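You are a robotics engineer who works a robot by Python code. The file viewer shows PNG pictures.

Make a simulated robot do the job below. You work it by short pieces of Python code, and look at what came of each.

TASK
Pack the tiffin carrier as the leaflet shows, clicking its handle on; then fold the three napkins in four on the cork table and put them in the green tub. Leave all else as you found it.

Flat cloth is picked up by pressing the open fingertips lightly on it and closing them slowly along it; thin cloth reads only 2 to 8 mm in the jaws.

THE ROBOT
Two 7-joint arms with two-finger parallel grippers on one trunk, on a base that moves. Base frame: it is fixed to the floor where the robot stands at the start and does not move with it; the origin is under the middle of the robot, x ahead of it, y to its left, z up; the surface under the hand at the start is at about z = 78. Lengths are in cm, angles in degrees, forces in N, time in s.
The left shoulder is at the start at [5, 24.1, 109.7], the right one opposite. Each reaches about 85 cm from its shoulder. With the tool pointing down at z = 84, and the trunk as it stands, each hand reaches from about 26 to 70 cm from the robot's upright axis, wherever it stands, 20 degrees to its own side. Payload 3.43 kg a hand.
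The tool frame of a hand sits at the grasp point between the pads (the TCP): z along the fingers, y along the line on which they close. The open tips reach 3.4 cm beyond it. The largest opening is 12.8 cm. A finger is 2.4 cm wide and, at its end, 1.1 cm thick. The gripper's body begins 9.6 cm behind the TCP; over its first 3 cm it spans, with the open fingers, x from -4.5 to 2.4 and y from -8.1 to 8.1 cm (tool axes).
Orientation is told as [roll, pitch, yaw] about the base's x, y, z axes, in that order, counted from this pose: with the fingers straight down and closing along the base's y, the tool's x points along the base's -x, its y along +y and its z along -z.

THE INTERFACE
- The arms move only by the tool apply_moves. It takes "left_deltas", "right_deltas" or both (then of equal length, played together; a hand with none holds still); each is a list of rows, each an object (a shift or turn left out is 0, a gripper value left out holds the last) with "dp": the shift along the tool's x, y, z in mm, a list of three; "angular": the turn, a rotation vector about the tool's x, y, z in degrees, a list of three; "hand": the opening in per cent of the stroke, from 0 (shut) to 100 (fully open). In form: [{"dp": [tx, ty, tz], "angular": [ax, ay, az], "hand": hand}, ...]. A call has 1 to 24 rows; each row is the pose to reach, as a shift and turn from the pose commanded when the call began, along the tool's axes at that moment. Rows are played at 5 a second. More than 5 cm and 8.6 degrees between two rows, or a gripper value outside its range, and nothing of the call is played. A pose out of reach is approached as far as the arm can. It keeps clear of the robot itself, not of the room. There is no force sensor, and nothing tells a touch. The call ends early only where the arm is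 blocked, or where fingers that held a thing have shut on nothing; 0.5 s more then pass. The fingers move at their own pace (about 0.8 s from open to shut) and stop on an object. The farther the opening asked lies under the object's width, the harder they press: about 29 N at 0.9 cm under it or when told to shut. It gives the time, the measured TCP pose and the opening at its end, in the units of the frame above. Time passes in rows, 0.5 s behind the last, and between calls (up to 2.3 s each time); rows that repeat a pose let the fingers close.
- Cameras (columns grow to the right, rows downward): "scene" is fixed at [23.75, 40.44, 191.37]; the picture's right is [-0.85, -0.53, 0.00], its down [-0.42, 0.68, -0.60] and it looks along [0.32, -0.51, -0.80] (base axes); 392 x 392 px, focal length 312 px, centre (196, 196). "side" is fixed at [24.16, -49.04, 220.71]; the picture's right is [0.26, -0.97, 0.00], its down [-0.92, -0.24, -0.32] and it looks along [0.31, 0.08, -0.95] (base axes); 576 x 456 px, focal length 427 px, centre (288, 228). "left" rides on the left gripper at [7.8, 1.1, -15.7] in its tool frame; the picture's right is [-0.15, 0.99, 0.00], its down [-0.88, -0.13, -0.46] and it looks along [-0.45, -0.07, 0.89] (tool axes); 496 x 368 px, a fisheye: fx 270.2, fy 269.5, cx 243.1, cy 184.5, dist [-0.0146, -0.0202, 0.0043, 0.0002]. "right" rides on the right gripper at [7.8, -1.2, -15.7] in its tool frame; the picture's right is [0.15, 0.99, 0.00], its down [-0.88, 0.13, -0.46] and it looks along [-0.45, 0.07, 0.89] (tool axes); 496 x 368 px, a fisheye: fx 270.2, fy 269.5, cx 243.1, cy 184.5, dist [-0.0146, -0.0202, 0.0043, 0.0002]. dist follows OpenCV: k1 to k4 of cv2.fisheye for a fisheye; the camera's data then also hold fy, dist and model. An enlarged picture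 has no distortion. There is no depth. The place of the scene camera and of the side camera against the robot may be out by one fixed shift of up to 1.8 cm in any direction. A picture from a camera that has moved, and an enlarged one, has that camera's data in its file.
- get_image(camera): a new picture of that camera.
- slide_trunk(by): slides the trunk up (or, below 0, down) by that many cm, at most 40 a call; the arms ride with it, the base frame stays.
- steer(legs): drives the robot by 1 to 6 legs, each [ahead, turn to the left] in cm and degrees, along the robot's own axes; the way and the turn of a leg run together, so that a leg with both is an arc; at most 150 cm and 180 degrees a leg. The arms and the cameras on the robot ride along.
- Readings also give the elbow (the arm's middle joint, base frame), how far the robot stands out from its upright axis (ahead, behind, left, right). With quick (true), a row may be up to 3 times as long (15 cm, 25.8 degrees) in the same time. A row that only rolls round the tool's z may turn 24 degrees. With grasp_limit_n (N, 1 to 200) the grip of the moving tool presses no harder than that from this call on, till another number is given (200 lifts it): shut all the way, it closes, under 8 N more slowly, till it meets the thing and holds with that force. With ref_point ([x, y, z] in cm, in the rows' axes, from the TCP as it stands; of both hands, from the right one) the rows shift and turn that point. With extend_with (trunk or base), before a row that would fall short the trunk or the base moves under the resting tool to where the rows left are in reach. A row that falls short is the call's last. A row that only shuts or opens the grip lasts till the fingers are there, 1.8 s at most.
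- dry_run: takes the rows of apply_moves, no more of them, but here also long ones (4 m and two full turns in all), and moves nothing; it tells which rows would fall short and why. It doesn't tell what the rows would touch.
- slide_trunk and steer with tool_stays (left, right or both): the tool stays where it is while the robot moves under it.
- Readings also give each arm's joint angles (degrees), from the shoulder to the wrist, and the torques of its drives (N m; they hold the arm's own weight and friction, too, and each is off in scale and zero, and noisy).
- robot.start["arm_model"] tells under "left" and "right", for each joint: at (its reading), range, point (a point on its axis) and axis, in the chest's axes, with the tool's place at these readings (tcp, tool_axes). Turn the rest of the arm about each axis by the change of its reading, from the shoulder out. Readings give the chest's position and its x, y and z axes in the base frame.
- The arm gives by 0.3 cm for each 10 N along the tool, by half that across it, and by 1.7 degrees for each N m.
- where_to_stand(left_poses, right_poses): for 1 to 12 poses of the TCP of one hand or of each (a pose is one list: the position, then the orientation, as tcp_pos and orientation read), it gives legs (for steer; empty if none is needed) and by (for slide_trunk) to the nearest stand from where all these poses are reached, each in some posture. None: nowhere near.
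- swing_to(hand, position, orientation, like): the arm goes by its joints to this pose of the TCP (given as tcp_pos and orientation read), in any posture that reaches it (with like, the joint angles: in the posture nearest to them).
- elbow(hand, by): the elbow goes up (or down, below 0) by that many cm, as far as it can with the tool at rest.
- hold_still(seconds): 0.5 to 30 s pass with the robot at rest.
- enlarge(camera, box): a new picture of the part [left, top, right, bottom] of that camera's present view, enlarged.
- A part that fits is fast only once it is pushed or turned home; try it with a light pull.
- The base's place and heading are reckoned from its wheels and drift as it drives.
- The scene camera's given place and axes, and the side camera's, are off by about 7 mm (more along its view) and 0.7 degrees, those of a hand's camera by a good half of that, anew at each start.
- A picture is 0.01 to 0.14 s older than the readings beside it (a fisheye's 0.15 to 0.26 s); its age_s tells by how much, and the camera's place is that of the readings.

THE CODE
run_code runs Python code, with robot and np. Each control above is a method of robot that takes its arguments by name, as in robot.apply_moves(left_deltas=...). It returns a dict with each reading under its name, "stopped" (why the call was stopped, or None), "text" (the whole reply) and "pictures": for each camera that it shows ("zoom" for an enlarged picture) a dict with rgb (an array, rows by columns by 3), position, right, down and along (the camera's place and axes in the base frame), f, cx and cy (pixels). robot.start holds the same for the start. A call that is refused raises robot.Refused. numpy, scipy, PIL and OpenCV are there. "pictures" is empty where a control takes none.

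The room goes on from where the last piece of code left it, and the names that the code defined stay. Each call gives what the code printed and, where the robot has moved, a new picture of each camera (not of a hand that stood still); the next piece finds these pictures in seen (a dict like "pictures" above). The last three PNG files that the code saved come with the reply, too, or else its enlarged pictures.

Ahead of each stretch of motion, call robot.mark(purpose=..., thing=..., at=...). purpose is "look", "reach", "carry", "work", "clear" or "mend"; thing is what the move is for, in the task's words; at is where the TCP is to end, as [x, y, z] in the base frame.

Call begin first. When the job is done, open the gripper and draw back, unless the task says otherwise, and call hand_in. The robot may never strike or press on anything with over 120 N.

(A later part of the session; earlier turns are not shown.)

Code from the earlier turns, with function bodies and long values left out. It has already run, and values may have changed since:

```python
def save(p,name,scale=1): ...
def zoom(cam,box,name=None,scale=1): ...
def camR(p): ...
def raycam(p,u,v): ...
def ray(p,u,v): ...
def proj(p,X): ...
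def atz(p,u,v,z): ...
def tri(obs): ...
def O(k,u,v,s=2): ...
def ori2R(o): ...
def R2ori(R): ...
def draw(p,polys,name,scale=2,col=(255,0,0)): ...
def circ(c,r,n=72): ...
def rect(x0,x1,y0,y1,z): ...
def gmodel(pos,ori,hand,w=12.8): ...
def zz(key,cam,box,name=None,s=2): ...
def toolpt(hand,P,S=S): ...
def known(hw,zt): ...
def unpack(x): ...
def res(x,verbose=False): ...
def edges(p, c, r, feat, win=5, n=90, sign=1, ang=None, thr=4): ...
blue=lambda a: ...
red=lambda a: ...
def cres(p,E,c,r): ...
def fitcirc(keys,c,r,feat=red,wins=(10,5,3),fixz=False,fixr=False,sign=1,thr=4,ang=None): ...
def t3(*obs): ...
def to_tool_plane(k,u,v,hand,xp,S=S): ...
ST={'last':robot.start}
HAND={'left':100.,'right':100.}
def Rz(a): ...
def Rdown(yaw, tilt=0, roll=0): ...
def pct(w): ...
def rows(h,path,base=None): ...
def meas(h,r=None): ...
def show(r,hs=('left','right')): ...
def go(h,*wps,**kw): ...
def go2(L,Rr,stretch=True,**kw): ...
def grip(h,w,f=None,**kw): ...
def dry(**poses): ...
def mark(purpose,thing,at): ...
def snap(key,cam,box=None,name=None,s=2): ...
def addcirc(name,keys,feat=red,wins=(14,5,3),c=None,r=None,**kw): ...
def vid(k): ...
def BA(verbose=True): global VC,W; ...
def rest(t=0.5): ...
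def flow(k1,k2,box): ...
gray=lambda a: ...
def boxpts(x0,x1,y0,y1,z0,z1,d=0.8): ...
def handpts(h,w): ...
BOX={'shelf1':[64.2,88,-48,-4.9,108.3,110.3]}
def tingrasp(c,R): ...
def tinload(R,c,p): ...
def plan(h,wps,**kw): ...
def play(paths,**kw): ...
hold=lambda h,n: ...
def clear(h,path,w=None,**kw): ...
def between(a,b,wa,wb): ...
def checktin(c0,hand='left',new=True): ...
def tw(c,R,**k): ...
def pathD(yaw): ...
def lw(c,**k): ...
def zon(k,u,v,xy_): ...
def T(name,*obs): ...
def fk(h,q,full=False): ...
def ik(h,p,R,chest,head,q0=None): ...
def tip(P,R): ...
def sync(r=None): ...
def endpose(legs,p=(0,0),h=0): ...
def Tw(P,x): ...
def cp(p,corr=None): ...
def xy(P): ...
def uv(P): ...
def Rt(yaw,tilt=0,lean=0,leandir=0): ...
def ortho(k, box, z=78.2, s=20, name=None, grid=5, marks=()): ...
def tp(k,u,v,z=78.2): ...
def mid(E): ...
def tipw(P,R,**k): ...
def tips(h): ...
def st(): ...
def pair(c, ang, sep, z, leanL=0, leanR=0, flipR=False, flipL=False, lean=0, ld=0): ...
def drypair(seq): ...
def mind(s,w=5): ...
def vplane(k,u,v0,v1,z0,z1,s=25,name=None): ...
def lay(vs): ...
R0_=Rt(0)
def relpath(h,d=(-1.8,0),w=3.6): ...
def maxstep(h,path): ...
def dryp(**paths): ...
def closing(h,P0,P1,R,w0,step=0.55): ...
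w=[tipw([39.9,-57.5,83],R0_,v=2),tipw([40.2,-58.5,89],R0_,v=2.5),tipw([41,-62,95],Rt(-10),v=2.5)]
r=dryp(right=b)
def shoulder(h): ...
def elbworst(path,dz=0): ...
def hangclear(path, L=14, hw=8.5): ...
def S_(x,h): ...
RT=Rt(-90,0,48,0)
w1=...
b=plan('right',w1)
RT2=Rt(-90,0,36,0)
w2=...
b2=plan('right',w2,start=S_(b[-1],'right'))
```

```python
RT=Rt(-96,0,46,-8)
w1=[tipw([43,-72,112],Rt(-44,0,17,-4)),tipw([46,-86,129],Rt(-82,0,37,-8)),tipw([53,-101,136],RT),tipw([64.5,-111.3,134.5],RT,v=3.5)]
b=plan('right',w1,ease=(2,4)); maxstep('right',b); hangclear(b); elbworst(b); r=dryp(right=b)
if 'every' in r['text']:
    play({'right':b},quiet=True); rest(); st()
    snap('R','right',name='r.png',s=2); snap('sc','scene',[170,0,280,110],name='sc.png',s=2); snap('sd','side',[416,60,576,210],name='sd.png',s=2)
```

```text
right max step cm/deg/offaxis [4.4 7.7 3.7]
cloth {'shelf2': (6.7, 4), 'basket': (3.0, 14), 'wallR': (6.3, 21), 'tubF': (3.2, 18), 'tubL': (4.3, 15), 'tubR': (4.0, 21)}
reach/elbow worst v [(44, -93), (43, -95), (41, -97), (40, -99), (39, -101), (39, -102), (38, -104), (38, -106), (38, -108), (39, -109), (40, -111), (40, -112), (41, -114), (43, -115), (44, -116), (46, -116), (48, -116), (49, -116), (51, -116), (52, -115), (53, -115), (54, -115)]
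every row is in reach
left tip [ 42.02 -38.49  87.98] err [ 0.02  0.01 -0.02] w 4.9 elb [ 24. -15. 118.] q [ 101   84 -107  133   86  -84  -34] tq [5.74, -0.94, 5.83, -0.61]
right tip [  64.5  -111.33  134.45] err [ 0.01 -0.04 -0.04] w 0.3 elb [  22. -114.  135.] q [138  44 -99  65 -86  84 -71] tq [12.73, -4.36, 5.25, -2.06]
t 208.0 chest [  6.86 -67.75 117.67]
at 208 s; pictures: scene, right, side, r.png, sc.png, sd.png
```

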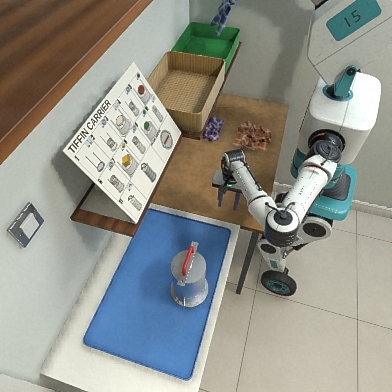

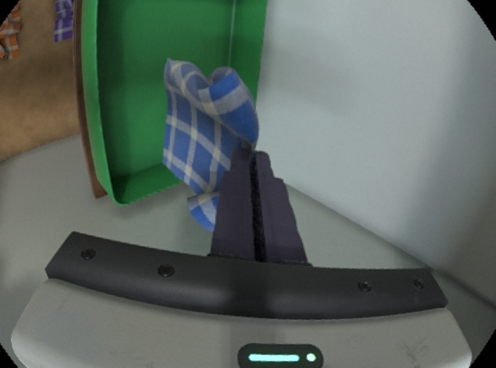

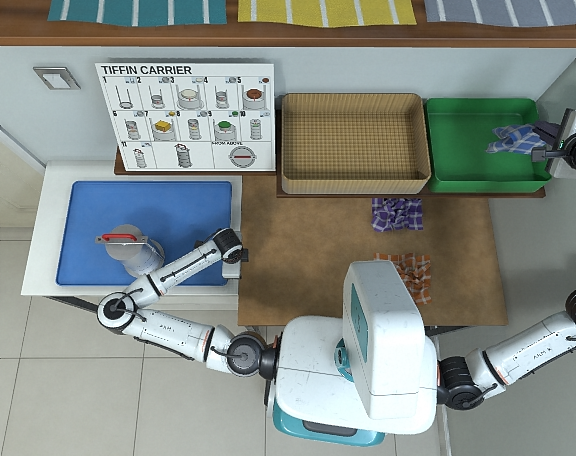

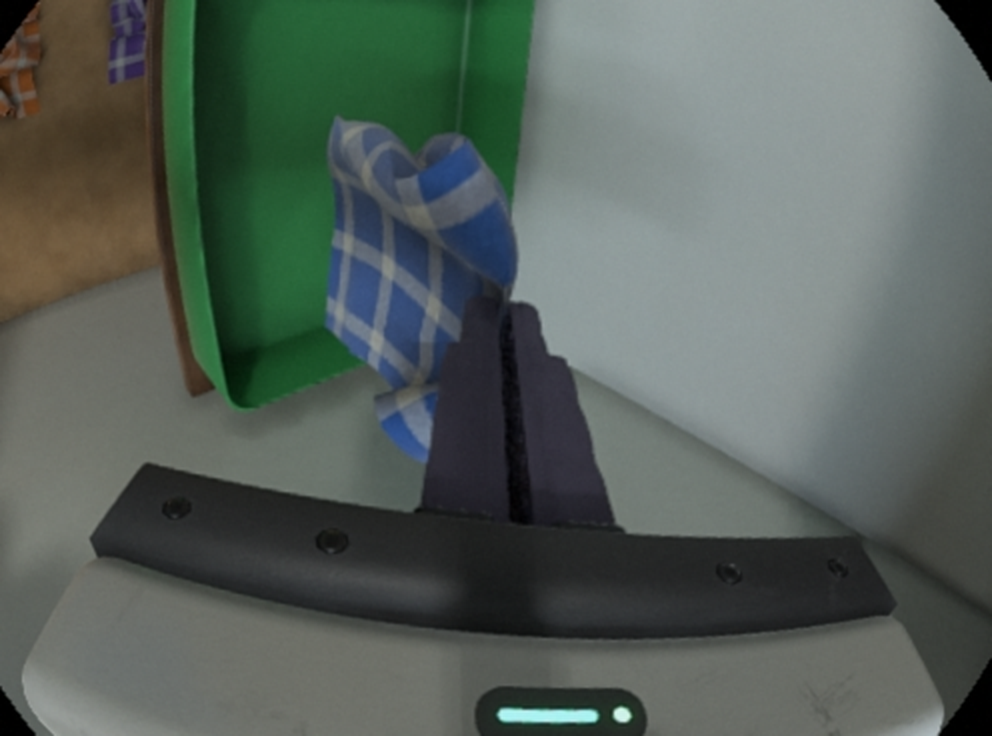

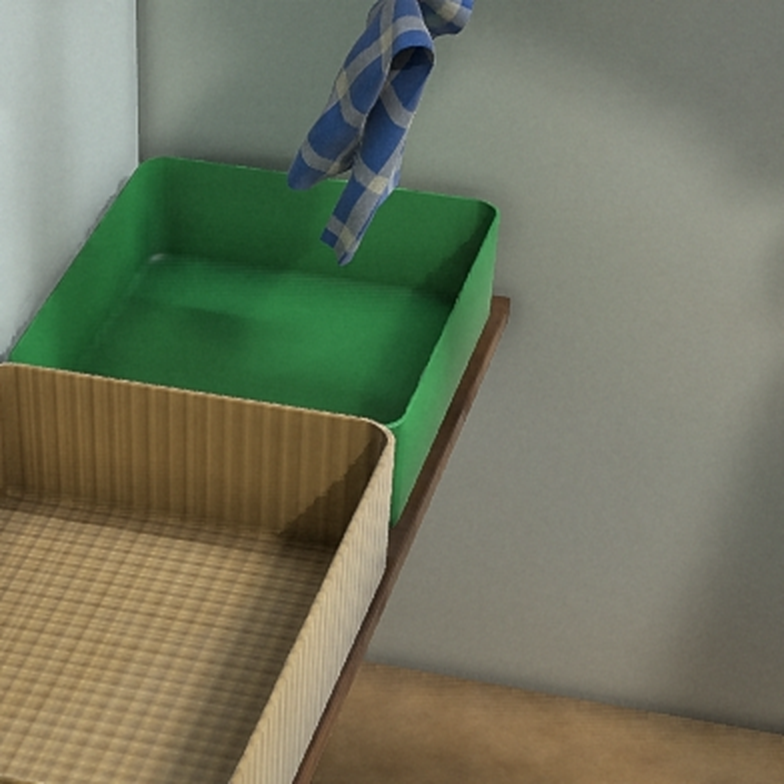

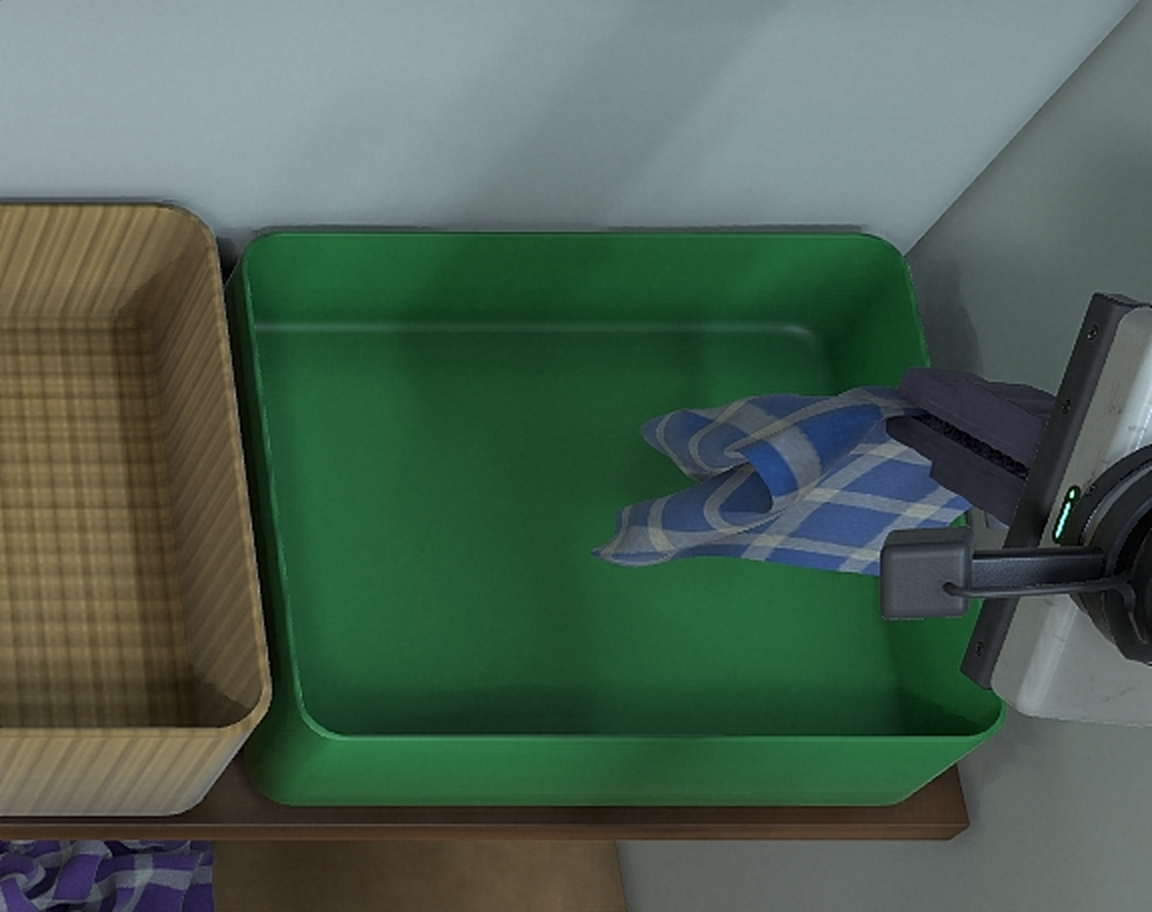

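```python
for obs in ([('sd',595,553),('sc',345,264),('R',336,118)],[('sd',643,433),('sc',292,183)],[('sd',777,503),('sc',430,45),('R',420,178)]):
    o=t3(*obs); print(uv(o[0]),o[1])
print(tp('R',328,327,121))
for px in((257,328),(805,328),(335,733),(985,733)): print(tp('sd',*px,110.5),tp('sd',*px,117.5))
```

```text
[  65.18 -104.81  120.92] [0.13 0.2  0.19]
[  68.69 -105.42  124.98] [0.1 0.1]
[  60.53 -105.2   133.82] [0.39 0.2  0.2 ]
[  64.6  -117.14  121.  ]
[ 83.35 -95.53 110.5 ] [ 78.62 -92.81 117.5 ]
[  83.47 -122.24  110.5 ] [  78.73 -117.78  117.5 ]
[ 61.72 -96.8  110.5 ] [ 58.39 -93.99 117.5 ]
[  61.82 -126.71  110.5 ] [  58.48 -121.97  117.5 ]
at 208 s; pictures: none, as the robot has not moved
```

```python
def RT_(ln): return Rt(-95,0,ln,-11)
w2=[tipw([74,-112,131],RT_(54),v=3),tipw([79,-112.7,126],RT_(52),v=2.2),tipw([77.3,-112.7,123.6],RT_(50),v=2),tipw([73.8,-112.5,121],RT_(46),v=2),tipw([66.5,-112.2,113.0],RT_(35),v=2)]
b2=plan('right',w2); maxstep('right',b2); clear('right',b2); elbworst(b2); dryp(right=b2)
print(np.array([uv(p+3.4*R[:,2]) for p,R,_ in b2]).round(1))
```

```text
right max step cm/deg/offaxis [2.9 2.5 2.4]
right 17 {'shelf2': (2.3, 16), 'basket': (10.7, 16), 'wallR': (11.1, 15), 'back': (5.8, 6), 'tubF': (2.0, 16), 'tubB': (8.5, 7), 'tubL': (10.9, 16), 'tubR': (9.2, 11)}
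reach/elbow worst v [(54, -115), (54, -114), (54, -114), (55, -113), (56, -112), (57, -112), (57, -111), (57, -112), (56, -113), (55, -114), (54, -115), (53, -116), (52, -116), (51, -117), (50, -118), (49, -118), (49, -118)]
every row is in reach
[[  65.9 -111.4  134. ]
 [  68.7 -111.6  133. ]
 [  71.5 -111.8  131.9]
 [  73.9 -112.   130.8]
 [  75.6 -112.2  129.4]
 [  77.2 -112.4  127.8]
 [  78.4 -112.6  126.3]
 [  78.1 -112.7  124.7]
 [  76.7 -112.7  123.2]
 [  75.1 -112.6  122. ]
 [  73.5 -112.5  120.6]
 [  72.1 -112.4  119.1]
 [  70.7 -112.4  117.6]
 [  69.3 -112.3  116.1]
 [  67.9 -112.3  114.5]
 [  66.9 -112.2  113.4]
 [  66.5 -112.2  113. ]]
at 208 s; pictures: scene, side
```

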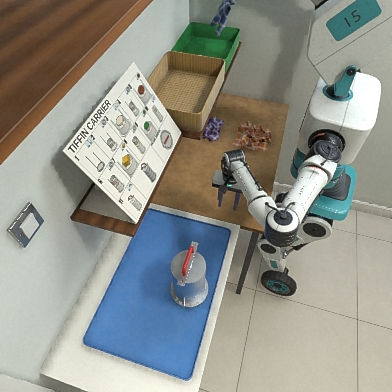

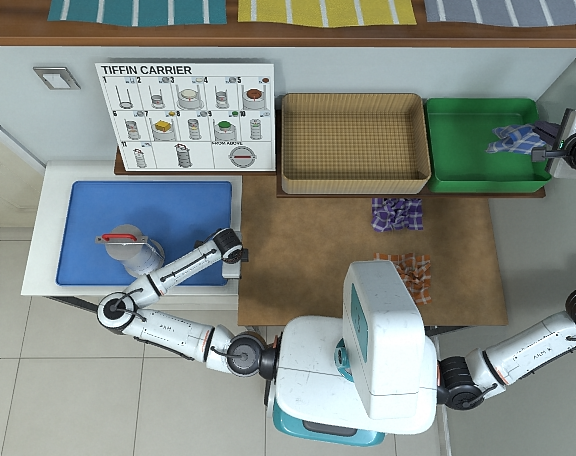

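```python
play({'right':b2},quiet=True); rest(); st()
snap('R','right',name='r.png',s=2); snap('sc','scene',[170,0,280,110],name='sc.png',s=2); snap('sd','side',[416,80,576,210],name='sd.png',s=2);
```

```text
left tip [ 42.02 -38.49  87.98] err [ 0.02  0.01 -0.02] w 4.9 elb [ 24. -15. 118.] q [ 101   84 -107  133   86  -84  -34] tq [6.08, -1.14, 5.87, -0.47]
right tip [  66.49 -112.16  112.98] err [-0.03  0.02 -0.03] w 0.3 elb [  23. -118.  128.] q [ 121   52 -105   81  -91   72  -64] tq [13.21, -4.15, 6.1, -1.72]
t 212.3 chest [  6.87 -67.74 117.67]
at 212 s; pictures: scene, right, side, r.png, sc.png, sd.png
```

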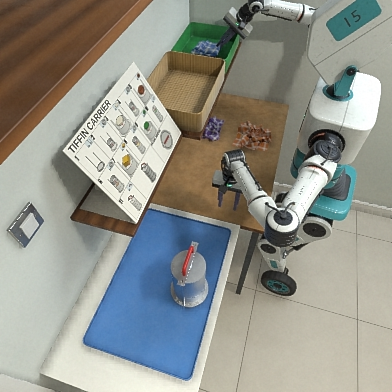

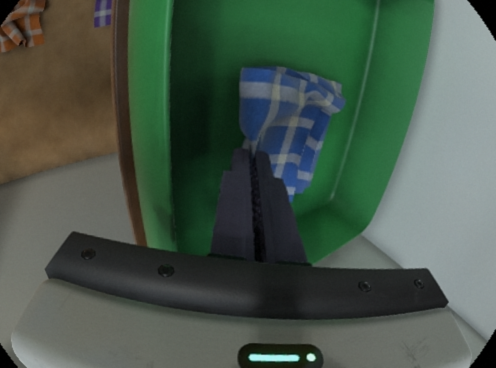

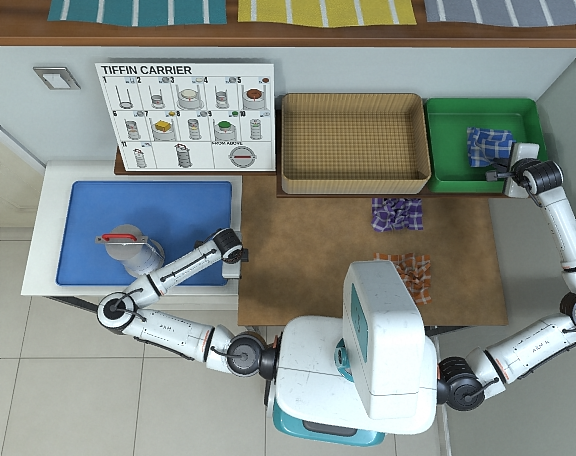

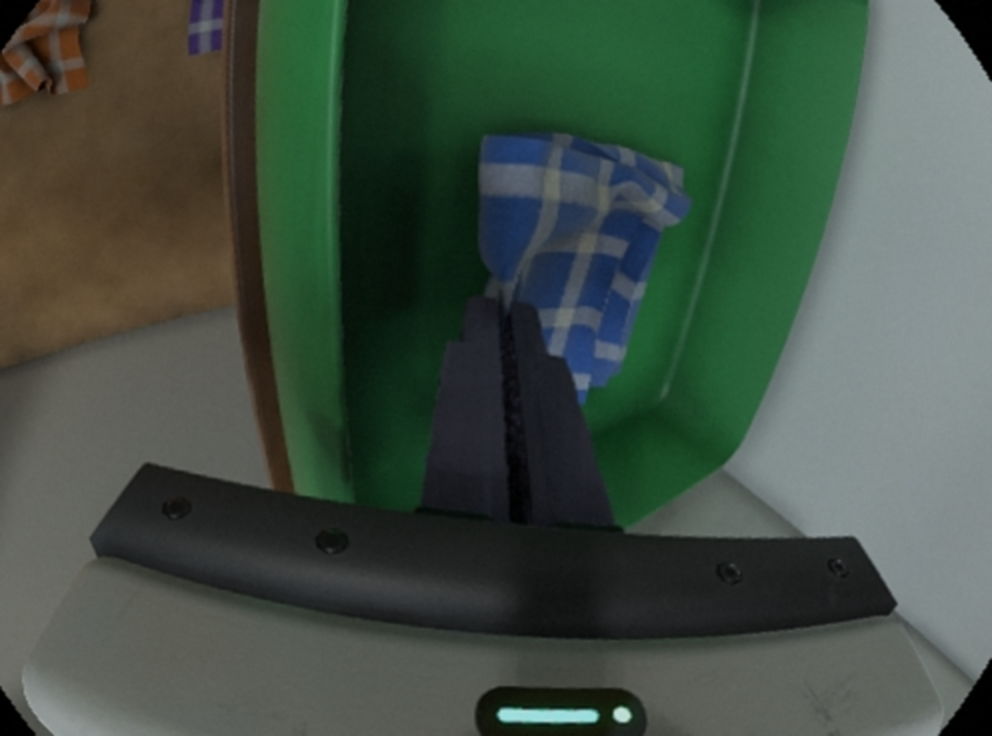

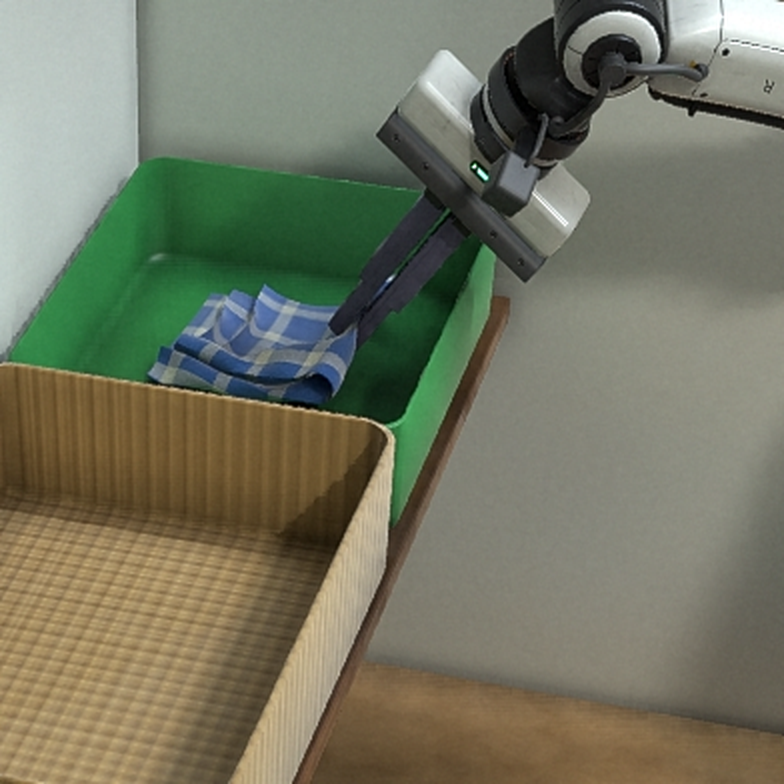

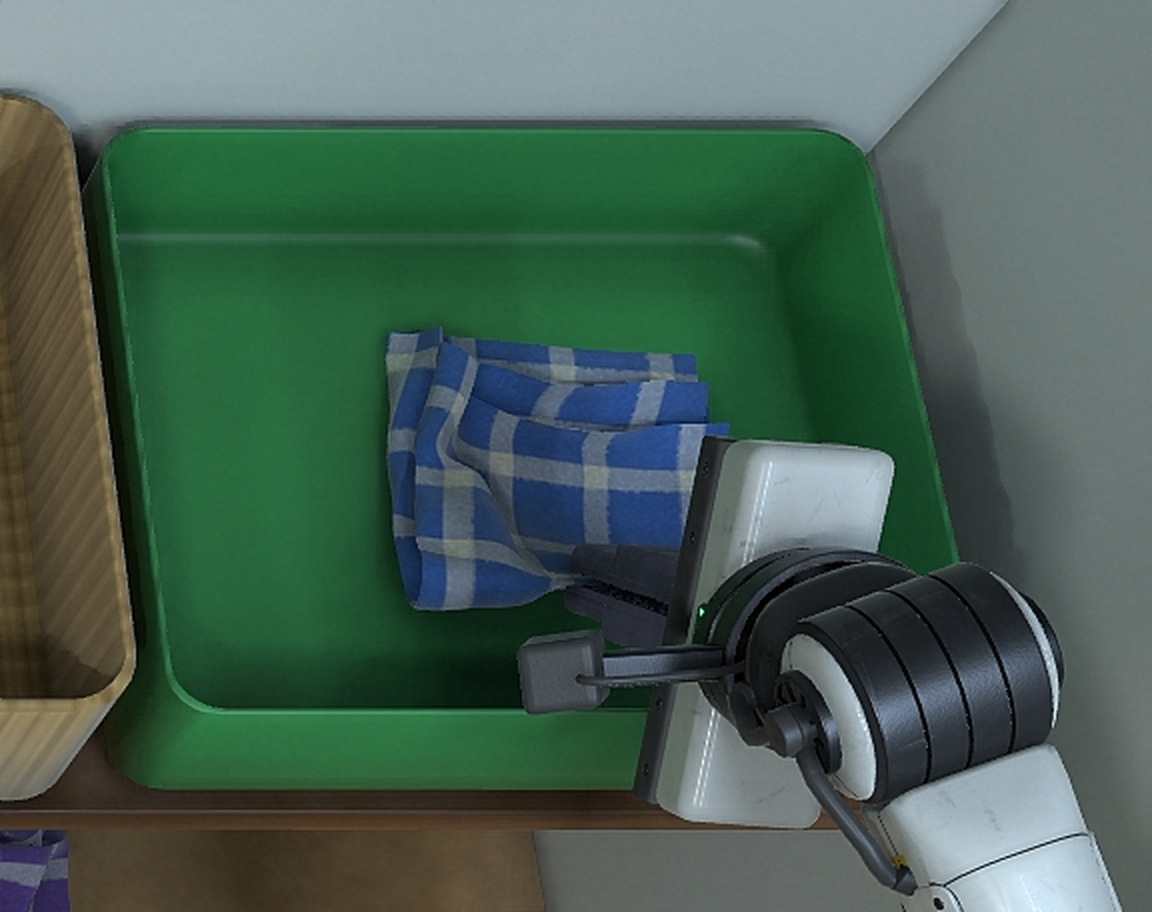

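```python
ortho('sd',(58,86,-124,-92),z=111,s=28,name='o.png');ortho('R',(58,86,-124,-92),z=111,s=28,name='o2.png')
for obs in ([('sd',695,354),('sc',213,293)],[('sd',708,384),('sc',235,289)],[('sd',728,424),('sc',264,285)],[('sd',416,609),('sc',327,373),('R',484,137)]):
    o=t3(*obs); print(uv(o[0]),o[1])
```

```text
[  77.86 -118.93  110.44] [0.02 0.02]
[  76.2  -118.95  110.92] [0.03 0.03]
[  74.1  -119.19  111.37] [0.06 0.06]
[  65.17 -104.76  113.13] [0.53 0.82 0.37]
at 212 s; pictures: o.png, o2.png
```

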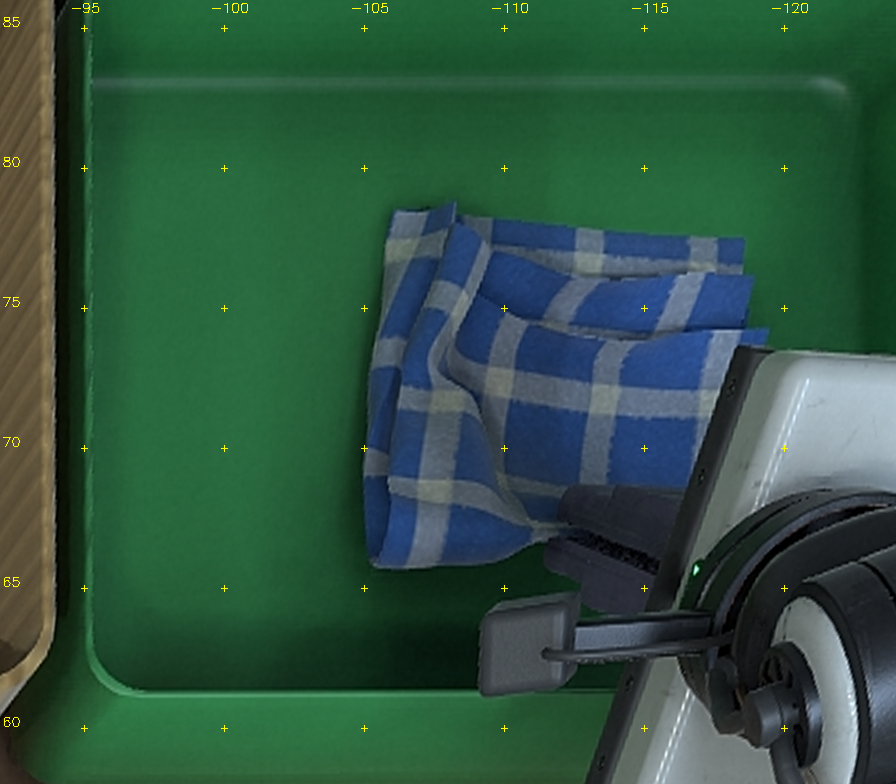

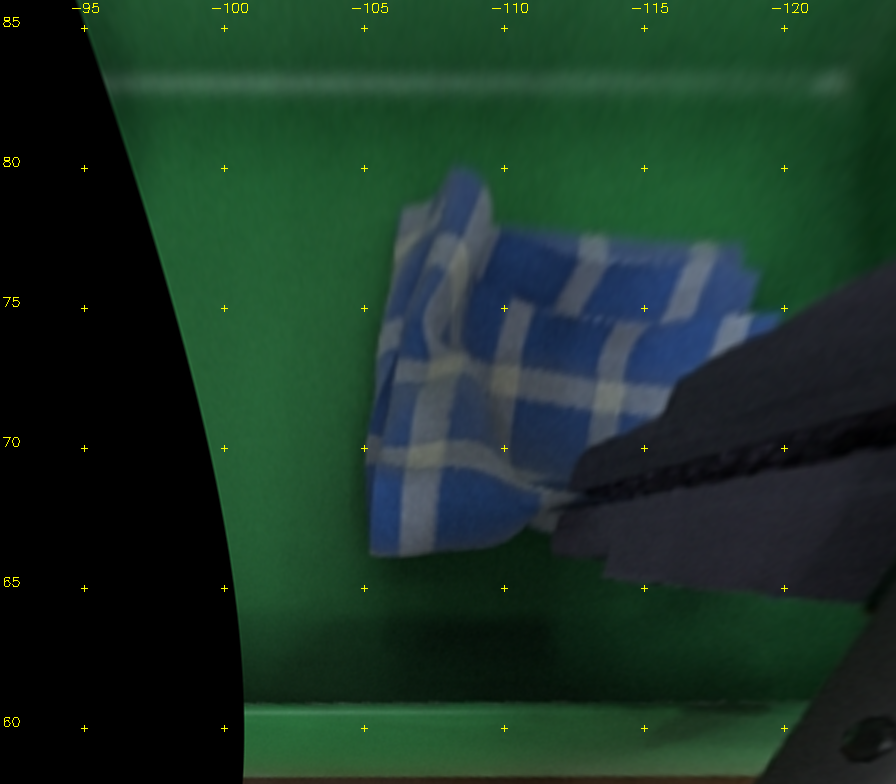

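```python
R=RT_(35); y=uv(xy([0,0,0])+R[:,1])-uv(xy([0,0,0])); zt=uv(xy([0,0,0])+R[:,2])-uv(xy([0,0,0])); print(y,zt)
P=np.array([69.0,-112.4,112.4])
b=plan('right',[tipw(P,R,v=0.8)])
mark('carry','blue napkin',b[-1][0]); play({'right':b},quiet=True); rest(); st()
snap('R','right',name='r.png',s=2); snap('sc','scene',[170,0,280,110],name='sc.png',s=2); snap('sd','side',[416,80,576,210],s=2);ortho('sd',(58,86,-124,-92),z=111,s=28,name='o.png');
```

```text
[ 0.82 -0.05  0.57] [ 0.56 -0.11 -0.82]
left tip [ 42.02 -38.49  87.98] err [ 0.02  0.01 -0.02] w 4.9 elb [ 24. -15. 118.] q [ 101   84 -107  133   86  -84  -34] tq [5.91, -0.89, 6.07, -0.65]
right tip [  68.98 -112.41  112.36] err [-0.03 -0.03 -0.05] w 0.3 elb [  25. -117.  128.] q [ 119   48 -105   74  -91   71  -66] tq [14.77, -3.66, 6.11, -1.81]
t 214.1 chest [  6.86 -67.75 117.67]
at 214 s; pictures: scene, right, side, r.png, sc.png, o.png
```

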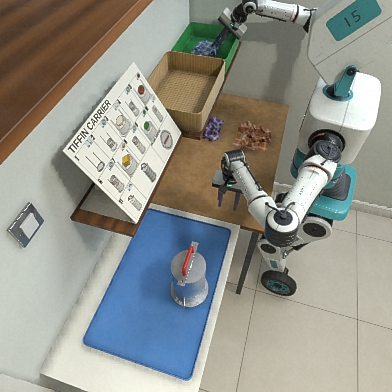

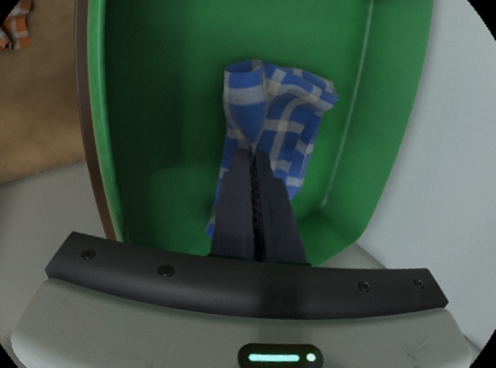

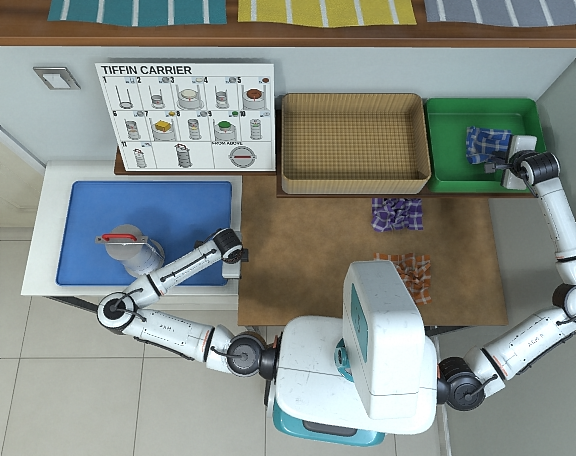

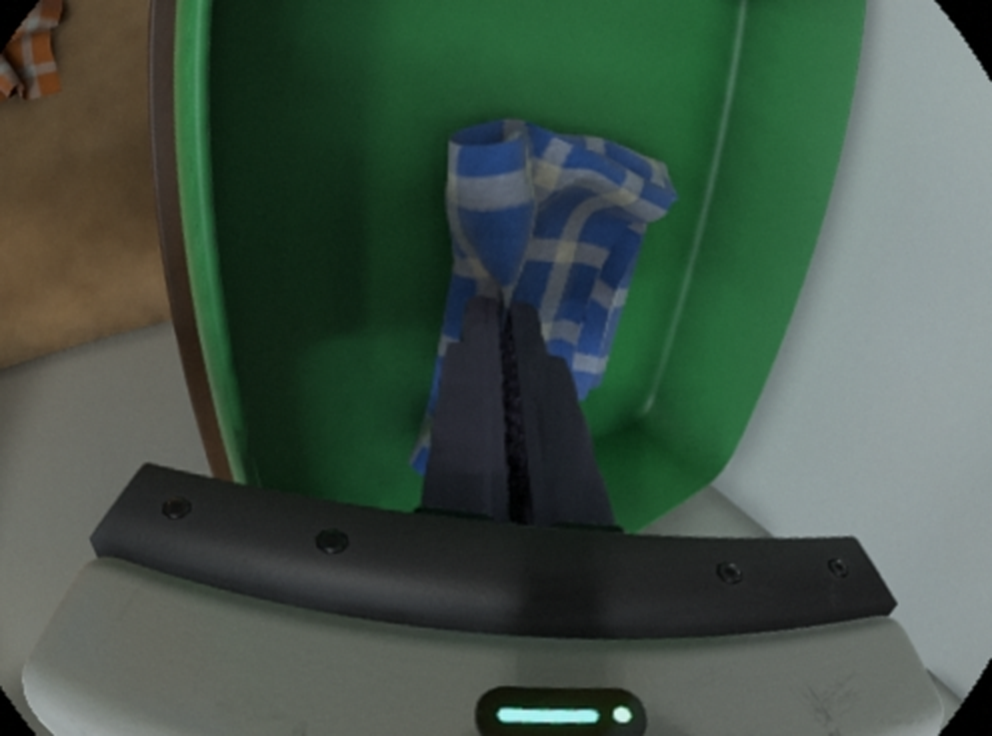

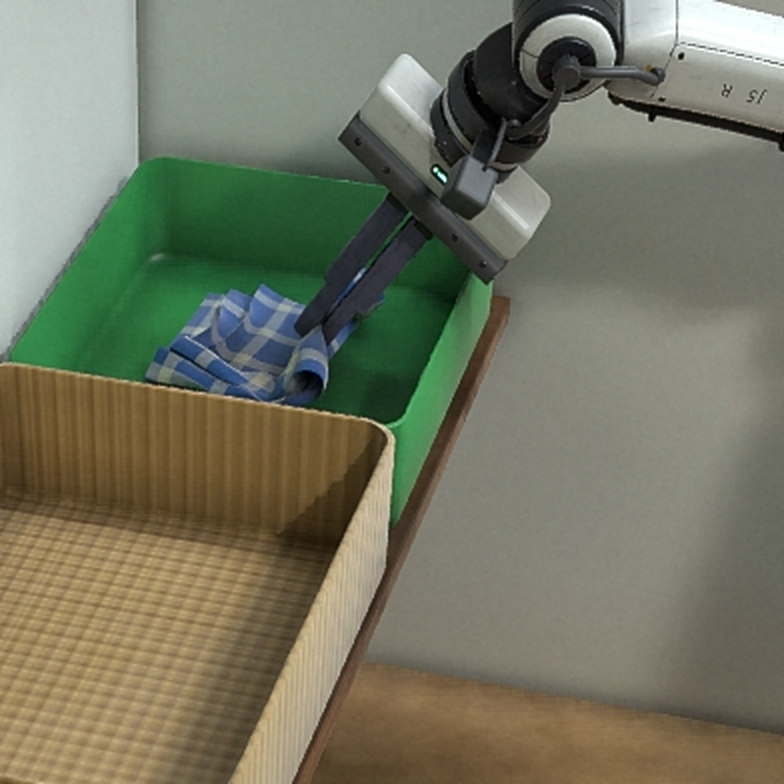

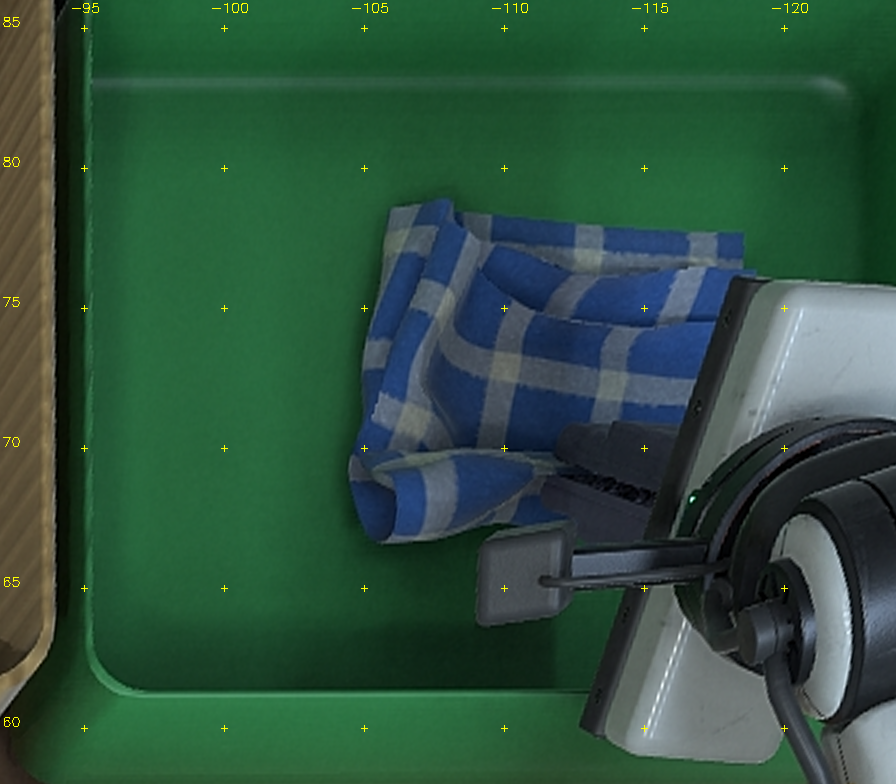

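```python
P=np.array([66.4,-112.2,112.9])
b=plan('right',[tipw(P,R,v=1.0)],ease=(1,1))
b+= [(tipw(P+y*1.5*f,R)['p'],R,pct(3.2)) for f in(0.4,0.8,1.0)]
b+=plan('right',[tipw(P+y*1.5-zt*3+[0.3,0,1.0],R,v=1.5),tipw([66,-111,121],R,v=3)],start=b[-1],ease=(0.5,2))
b=[(p,Q,HAND['right'] if g is None and i<4 else (pct(3.2) if g is None else g)) for i,(p,Q,g) in enumerate(b)]
print([round(g) for _,_,g in b]); clear('right',b); r=dryp(right=b)
if 'every' in r['text']:
    mark('clear','blue napkin',b[-1][0]); play({'right':b},quiet=True,grasp_limit_n=30); rest(); st()
    snap('R','right',name='r.png',s=2); snap('sc','scene',[170,0,280,110],name='sc.png',s=2); snap('sd','side',[416,80,576,210],s=2);ortho('sd',(58,86,-124,-92),z=111,s=28,name='o.png');
```

```text
[0, 0, 0, 0, 25, 25, 25, 25, 25, 25, 25, 25, 25]
right 13 {'shelf2': (1.6, 4), 'basket': (10.2, 0), 'wallR': (11.0, 0), 'tubF': (0.9, 4), 'tubL': (10.2, 0), 'tubR': (9.2, 6)}
every row is in reach
left tip [ 42.02 -38.49  87.98] err [ 0.02  0.01 -0.02] w 4.9 elb [ 24. -15. 118.] q [ 101   84 -108  133   86  -84  -34] tq [5.95, -0.77, 6.13, -0.69]
right tip [  65.94 -110.98  120.97] err [-0.06  0.01 -0.03] w 3.19 elb [  24. -116.  131.] q [ 128   46 -102   72  -87   81  -68] tq [12.97, -3.7, 5.3, -1.65]
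t 217.6 chest [  6.86 -67.75 117.71]
at 218 s; pictures: scene, right, side, r.png, sc.png, o.png
```

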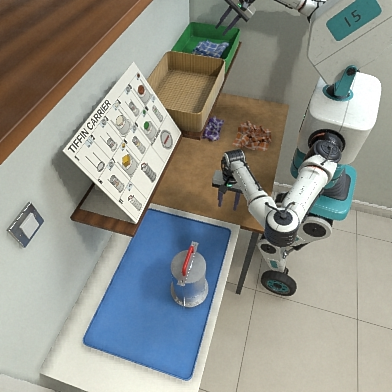

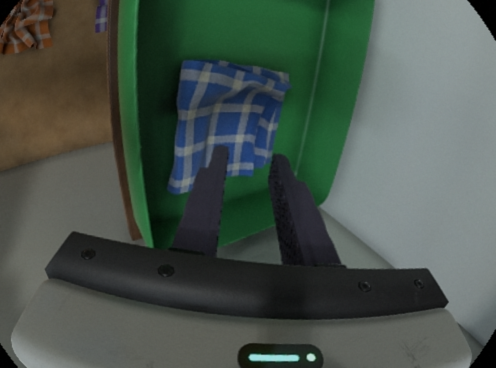

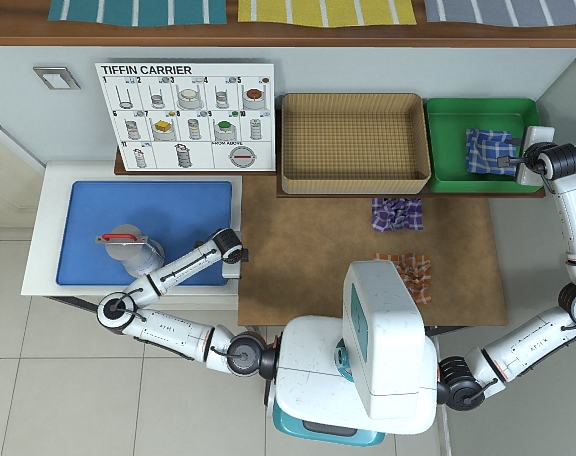

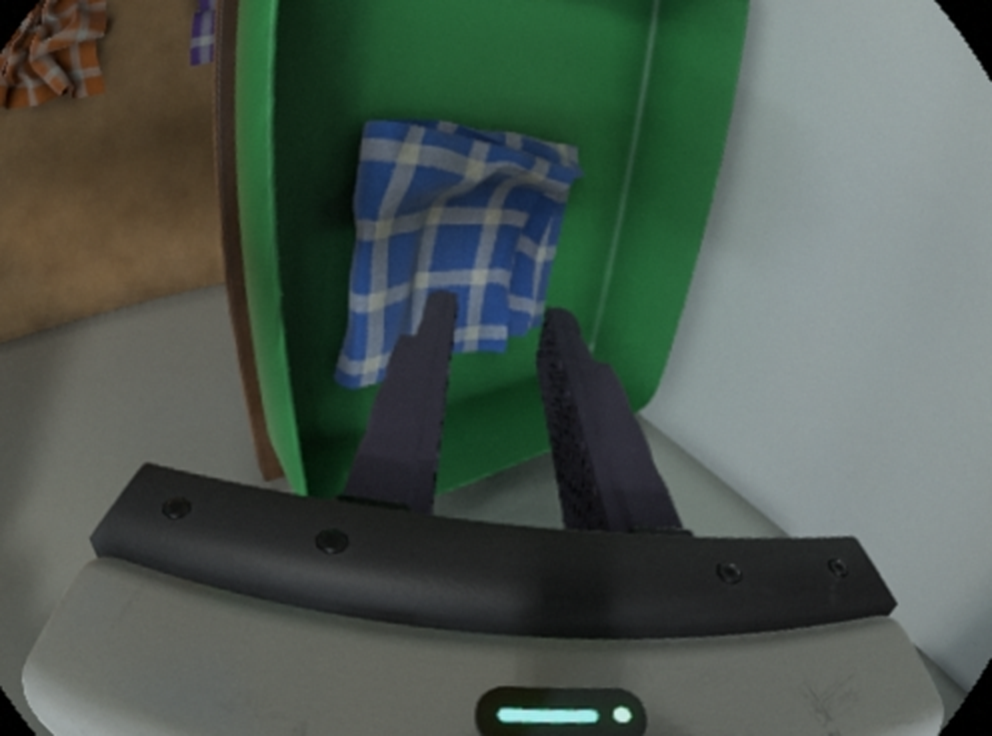

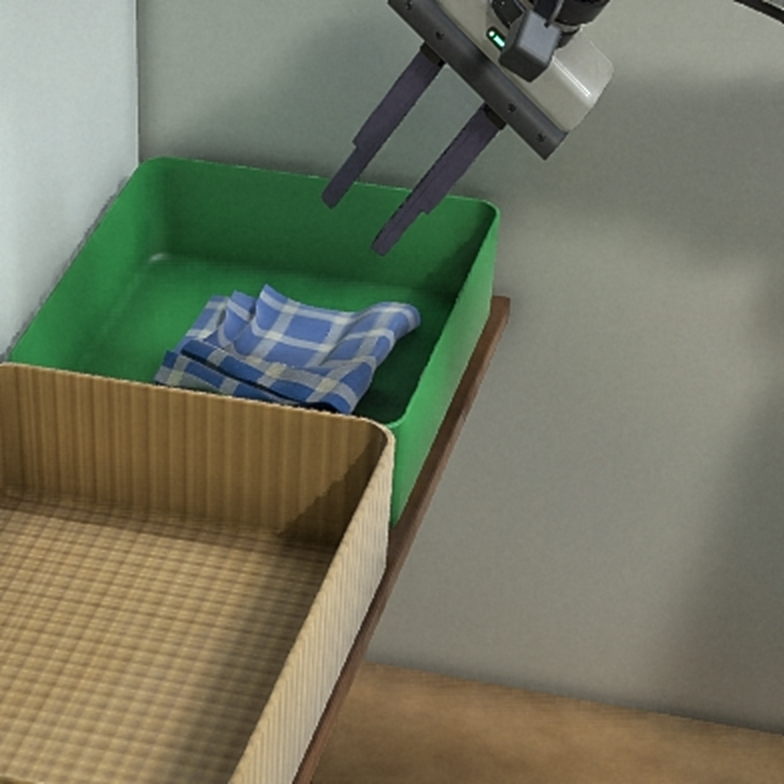

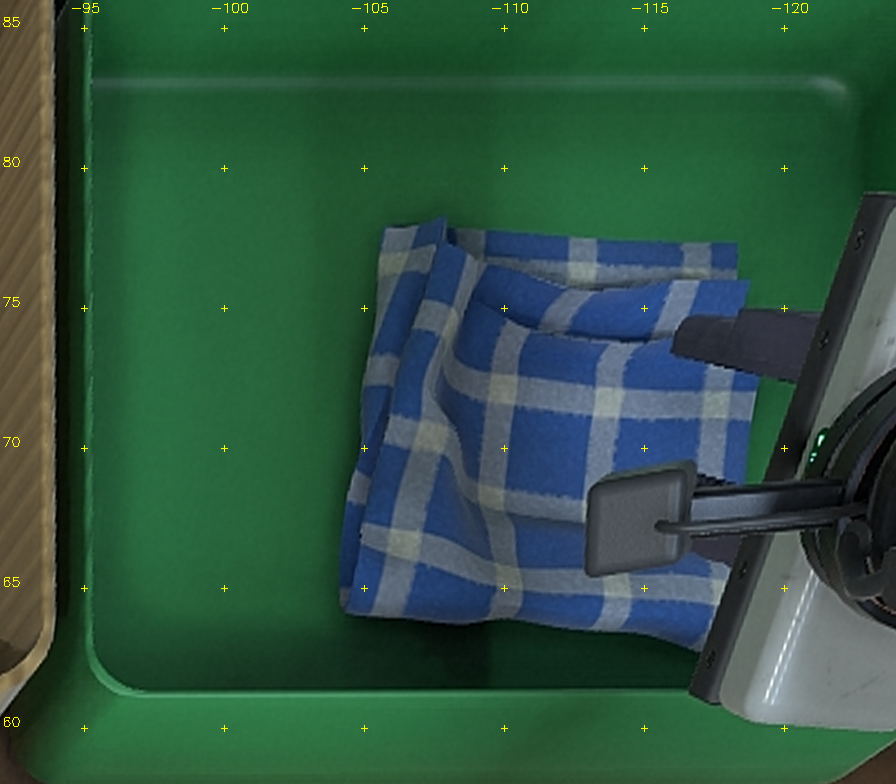

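```python
C=np.array([71.0,-113.3,110.4])+y*2.7
w=[tipw(C+[-1.0,0.3,2.5],R,v=3),tipw(C,R,v=1.0)]
b=plan('right',w,smooth=0.3); clear('right',b); r=dryp(right=b+[(tipw(C+[2.8,0,0],R)['p'],R,None)])
if 'every' in r['text']:
    mark('work','blue napkin',b[-1][0]); play({'right':b},quiet=True); st()
```

```text
right 8 {'shelf2': (0.3, 7), 'basket': (10.8, 7), 'wallR': (9.9, 7), 'back': (9.4, 7), 'tubF': (1.8, 7), 'tubB': (7.9, 7), 'tubL': (10.6, 7), 'tubR': (8.0, 6)}
every row is in reach
left tip [ 41.99 -38.47  87.98] err [-0.02  0.02 -0.02] w 4.9 elb [ 24. -15. 118.] q [ 101   84 -108  133   86  -84  -34] tq [5.45, -1.45, 5.87, -0.73]
right tip [  73.16 -113.4   112.25] err [-0.07  0.01  0.3 ] w 3.15 elb [  29. -114.  128.] q [ 115   40 -105   59  -87   68  -74] tq [12.54, -2.93, 4.02, -1.35]
t 219.6 chest [  6.81 -67.7  117.77]
at 220 s; pictures: scene, right, side
```

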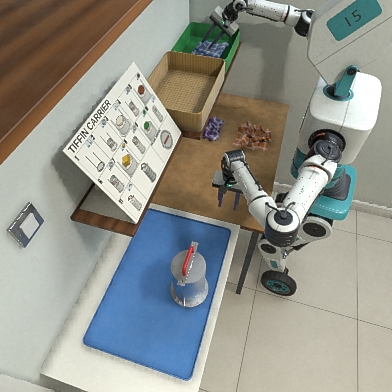

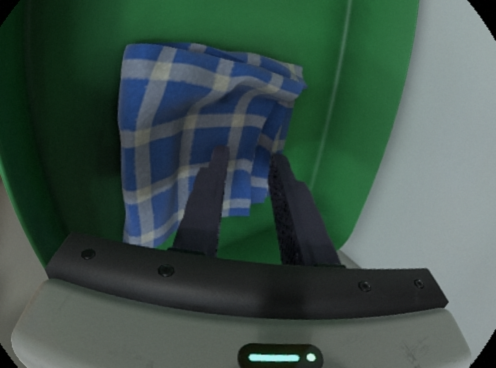

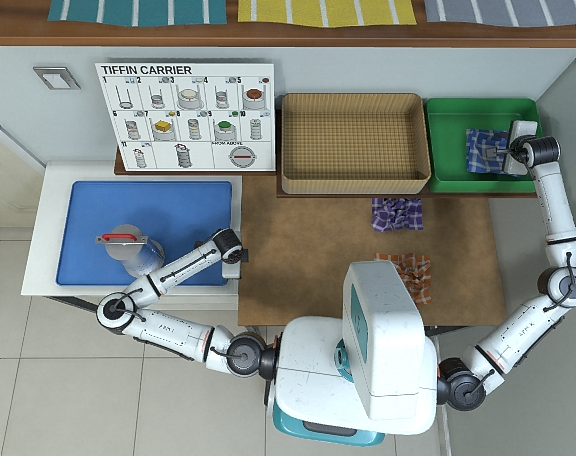

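```python
C=np.array([73.2,-113.4,112.15])
w=[tipw(C+[0.2,0,0],R,t=1),tipw(C+[2.7,0,0.0],R,v=0.7),tipw(C+[2.5,0.2,2.0],Rt(-95,0,37,-11),v=1.2),tipw([66,-108,123],Rt(-95,0,38,-11),v=3.5)]
b=plan('right',w,smooth=0.3); clear('right',b); r=dryp(right=b)
if 'every' in r['text']:
    mark('work','blue napkin',w[1]['p']); play({'right':b},quiet=True); rest(); st()
    snap('R','right',name='r.png',s=2); snap('sc','scene',[170,0,280,110],name='sc.png',s=2); snap('sd','side',[416,80,576,210],s=2);ortho('sd',(58,86,-124,-92),z=111,s=28,name='o.png');
```

```text
right 12 {'shelf2': (0.4, 0), 'basket': (10.8, 0), 'wallR': (9.9, 0), 'back': (6.9, 5), 'tubF': (2.0, 0), 'tubB': (5.4, 5), 'tubL': (10.6, 0), 'tubR': (8.0, 0)}
every row is in reach
left tip [ 42.02 -38.49  87.98] err [ 0.02  0.01 -0.02] w 4.9 elb [ 24. -15. 118.] q [ 101   84 -108  133   86  -84  -34] tq [5.94, -1.04, 5.9, -0.6]
right tip [  65.95 -107.97  122.99] err [-0.06  0.02 -0.01] w 3.19 elb [  24. -115.  132.] q [ 129   45 -102   77  -88   81  -62] tq [12.9, -4.15, 5.97, -2.44]
t 222.9 chest [  6.86 -67.75 117.76]
at 223 s; pictures: scene, right, side, r.png, sc.png, o.png
```

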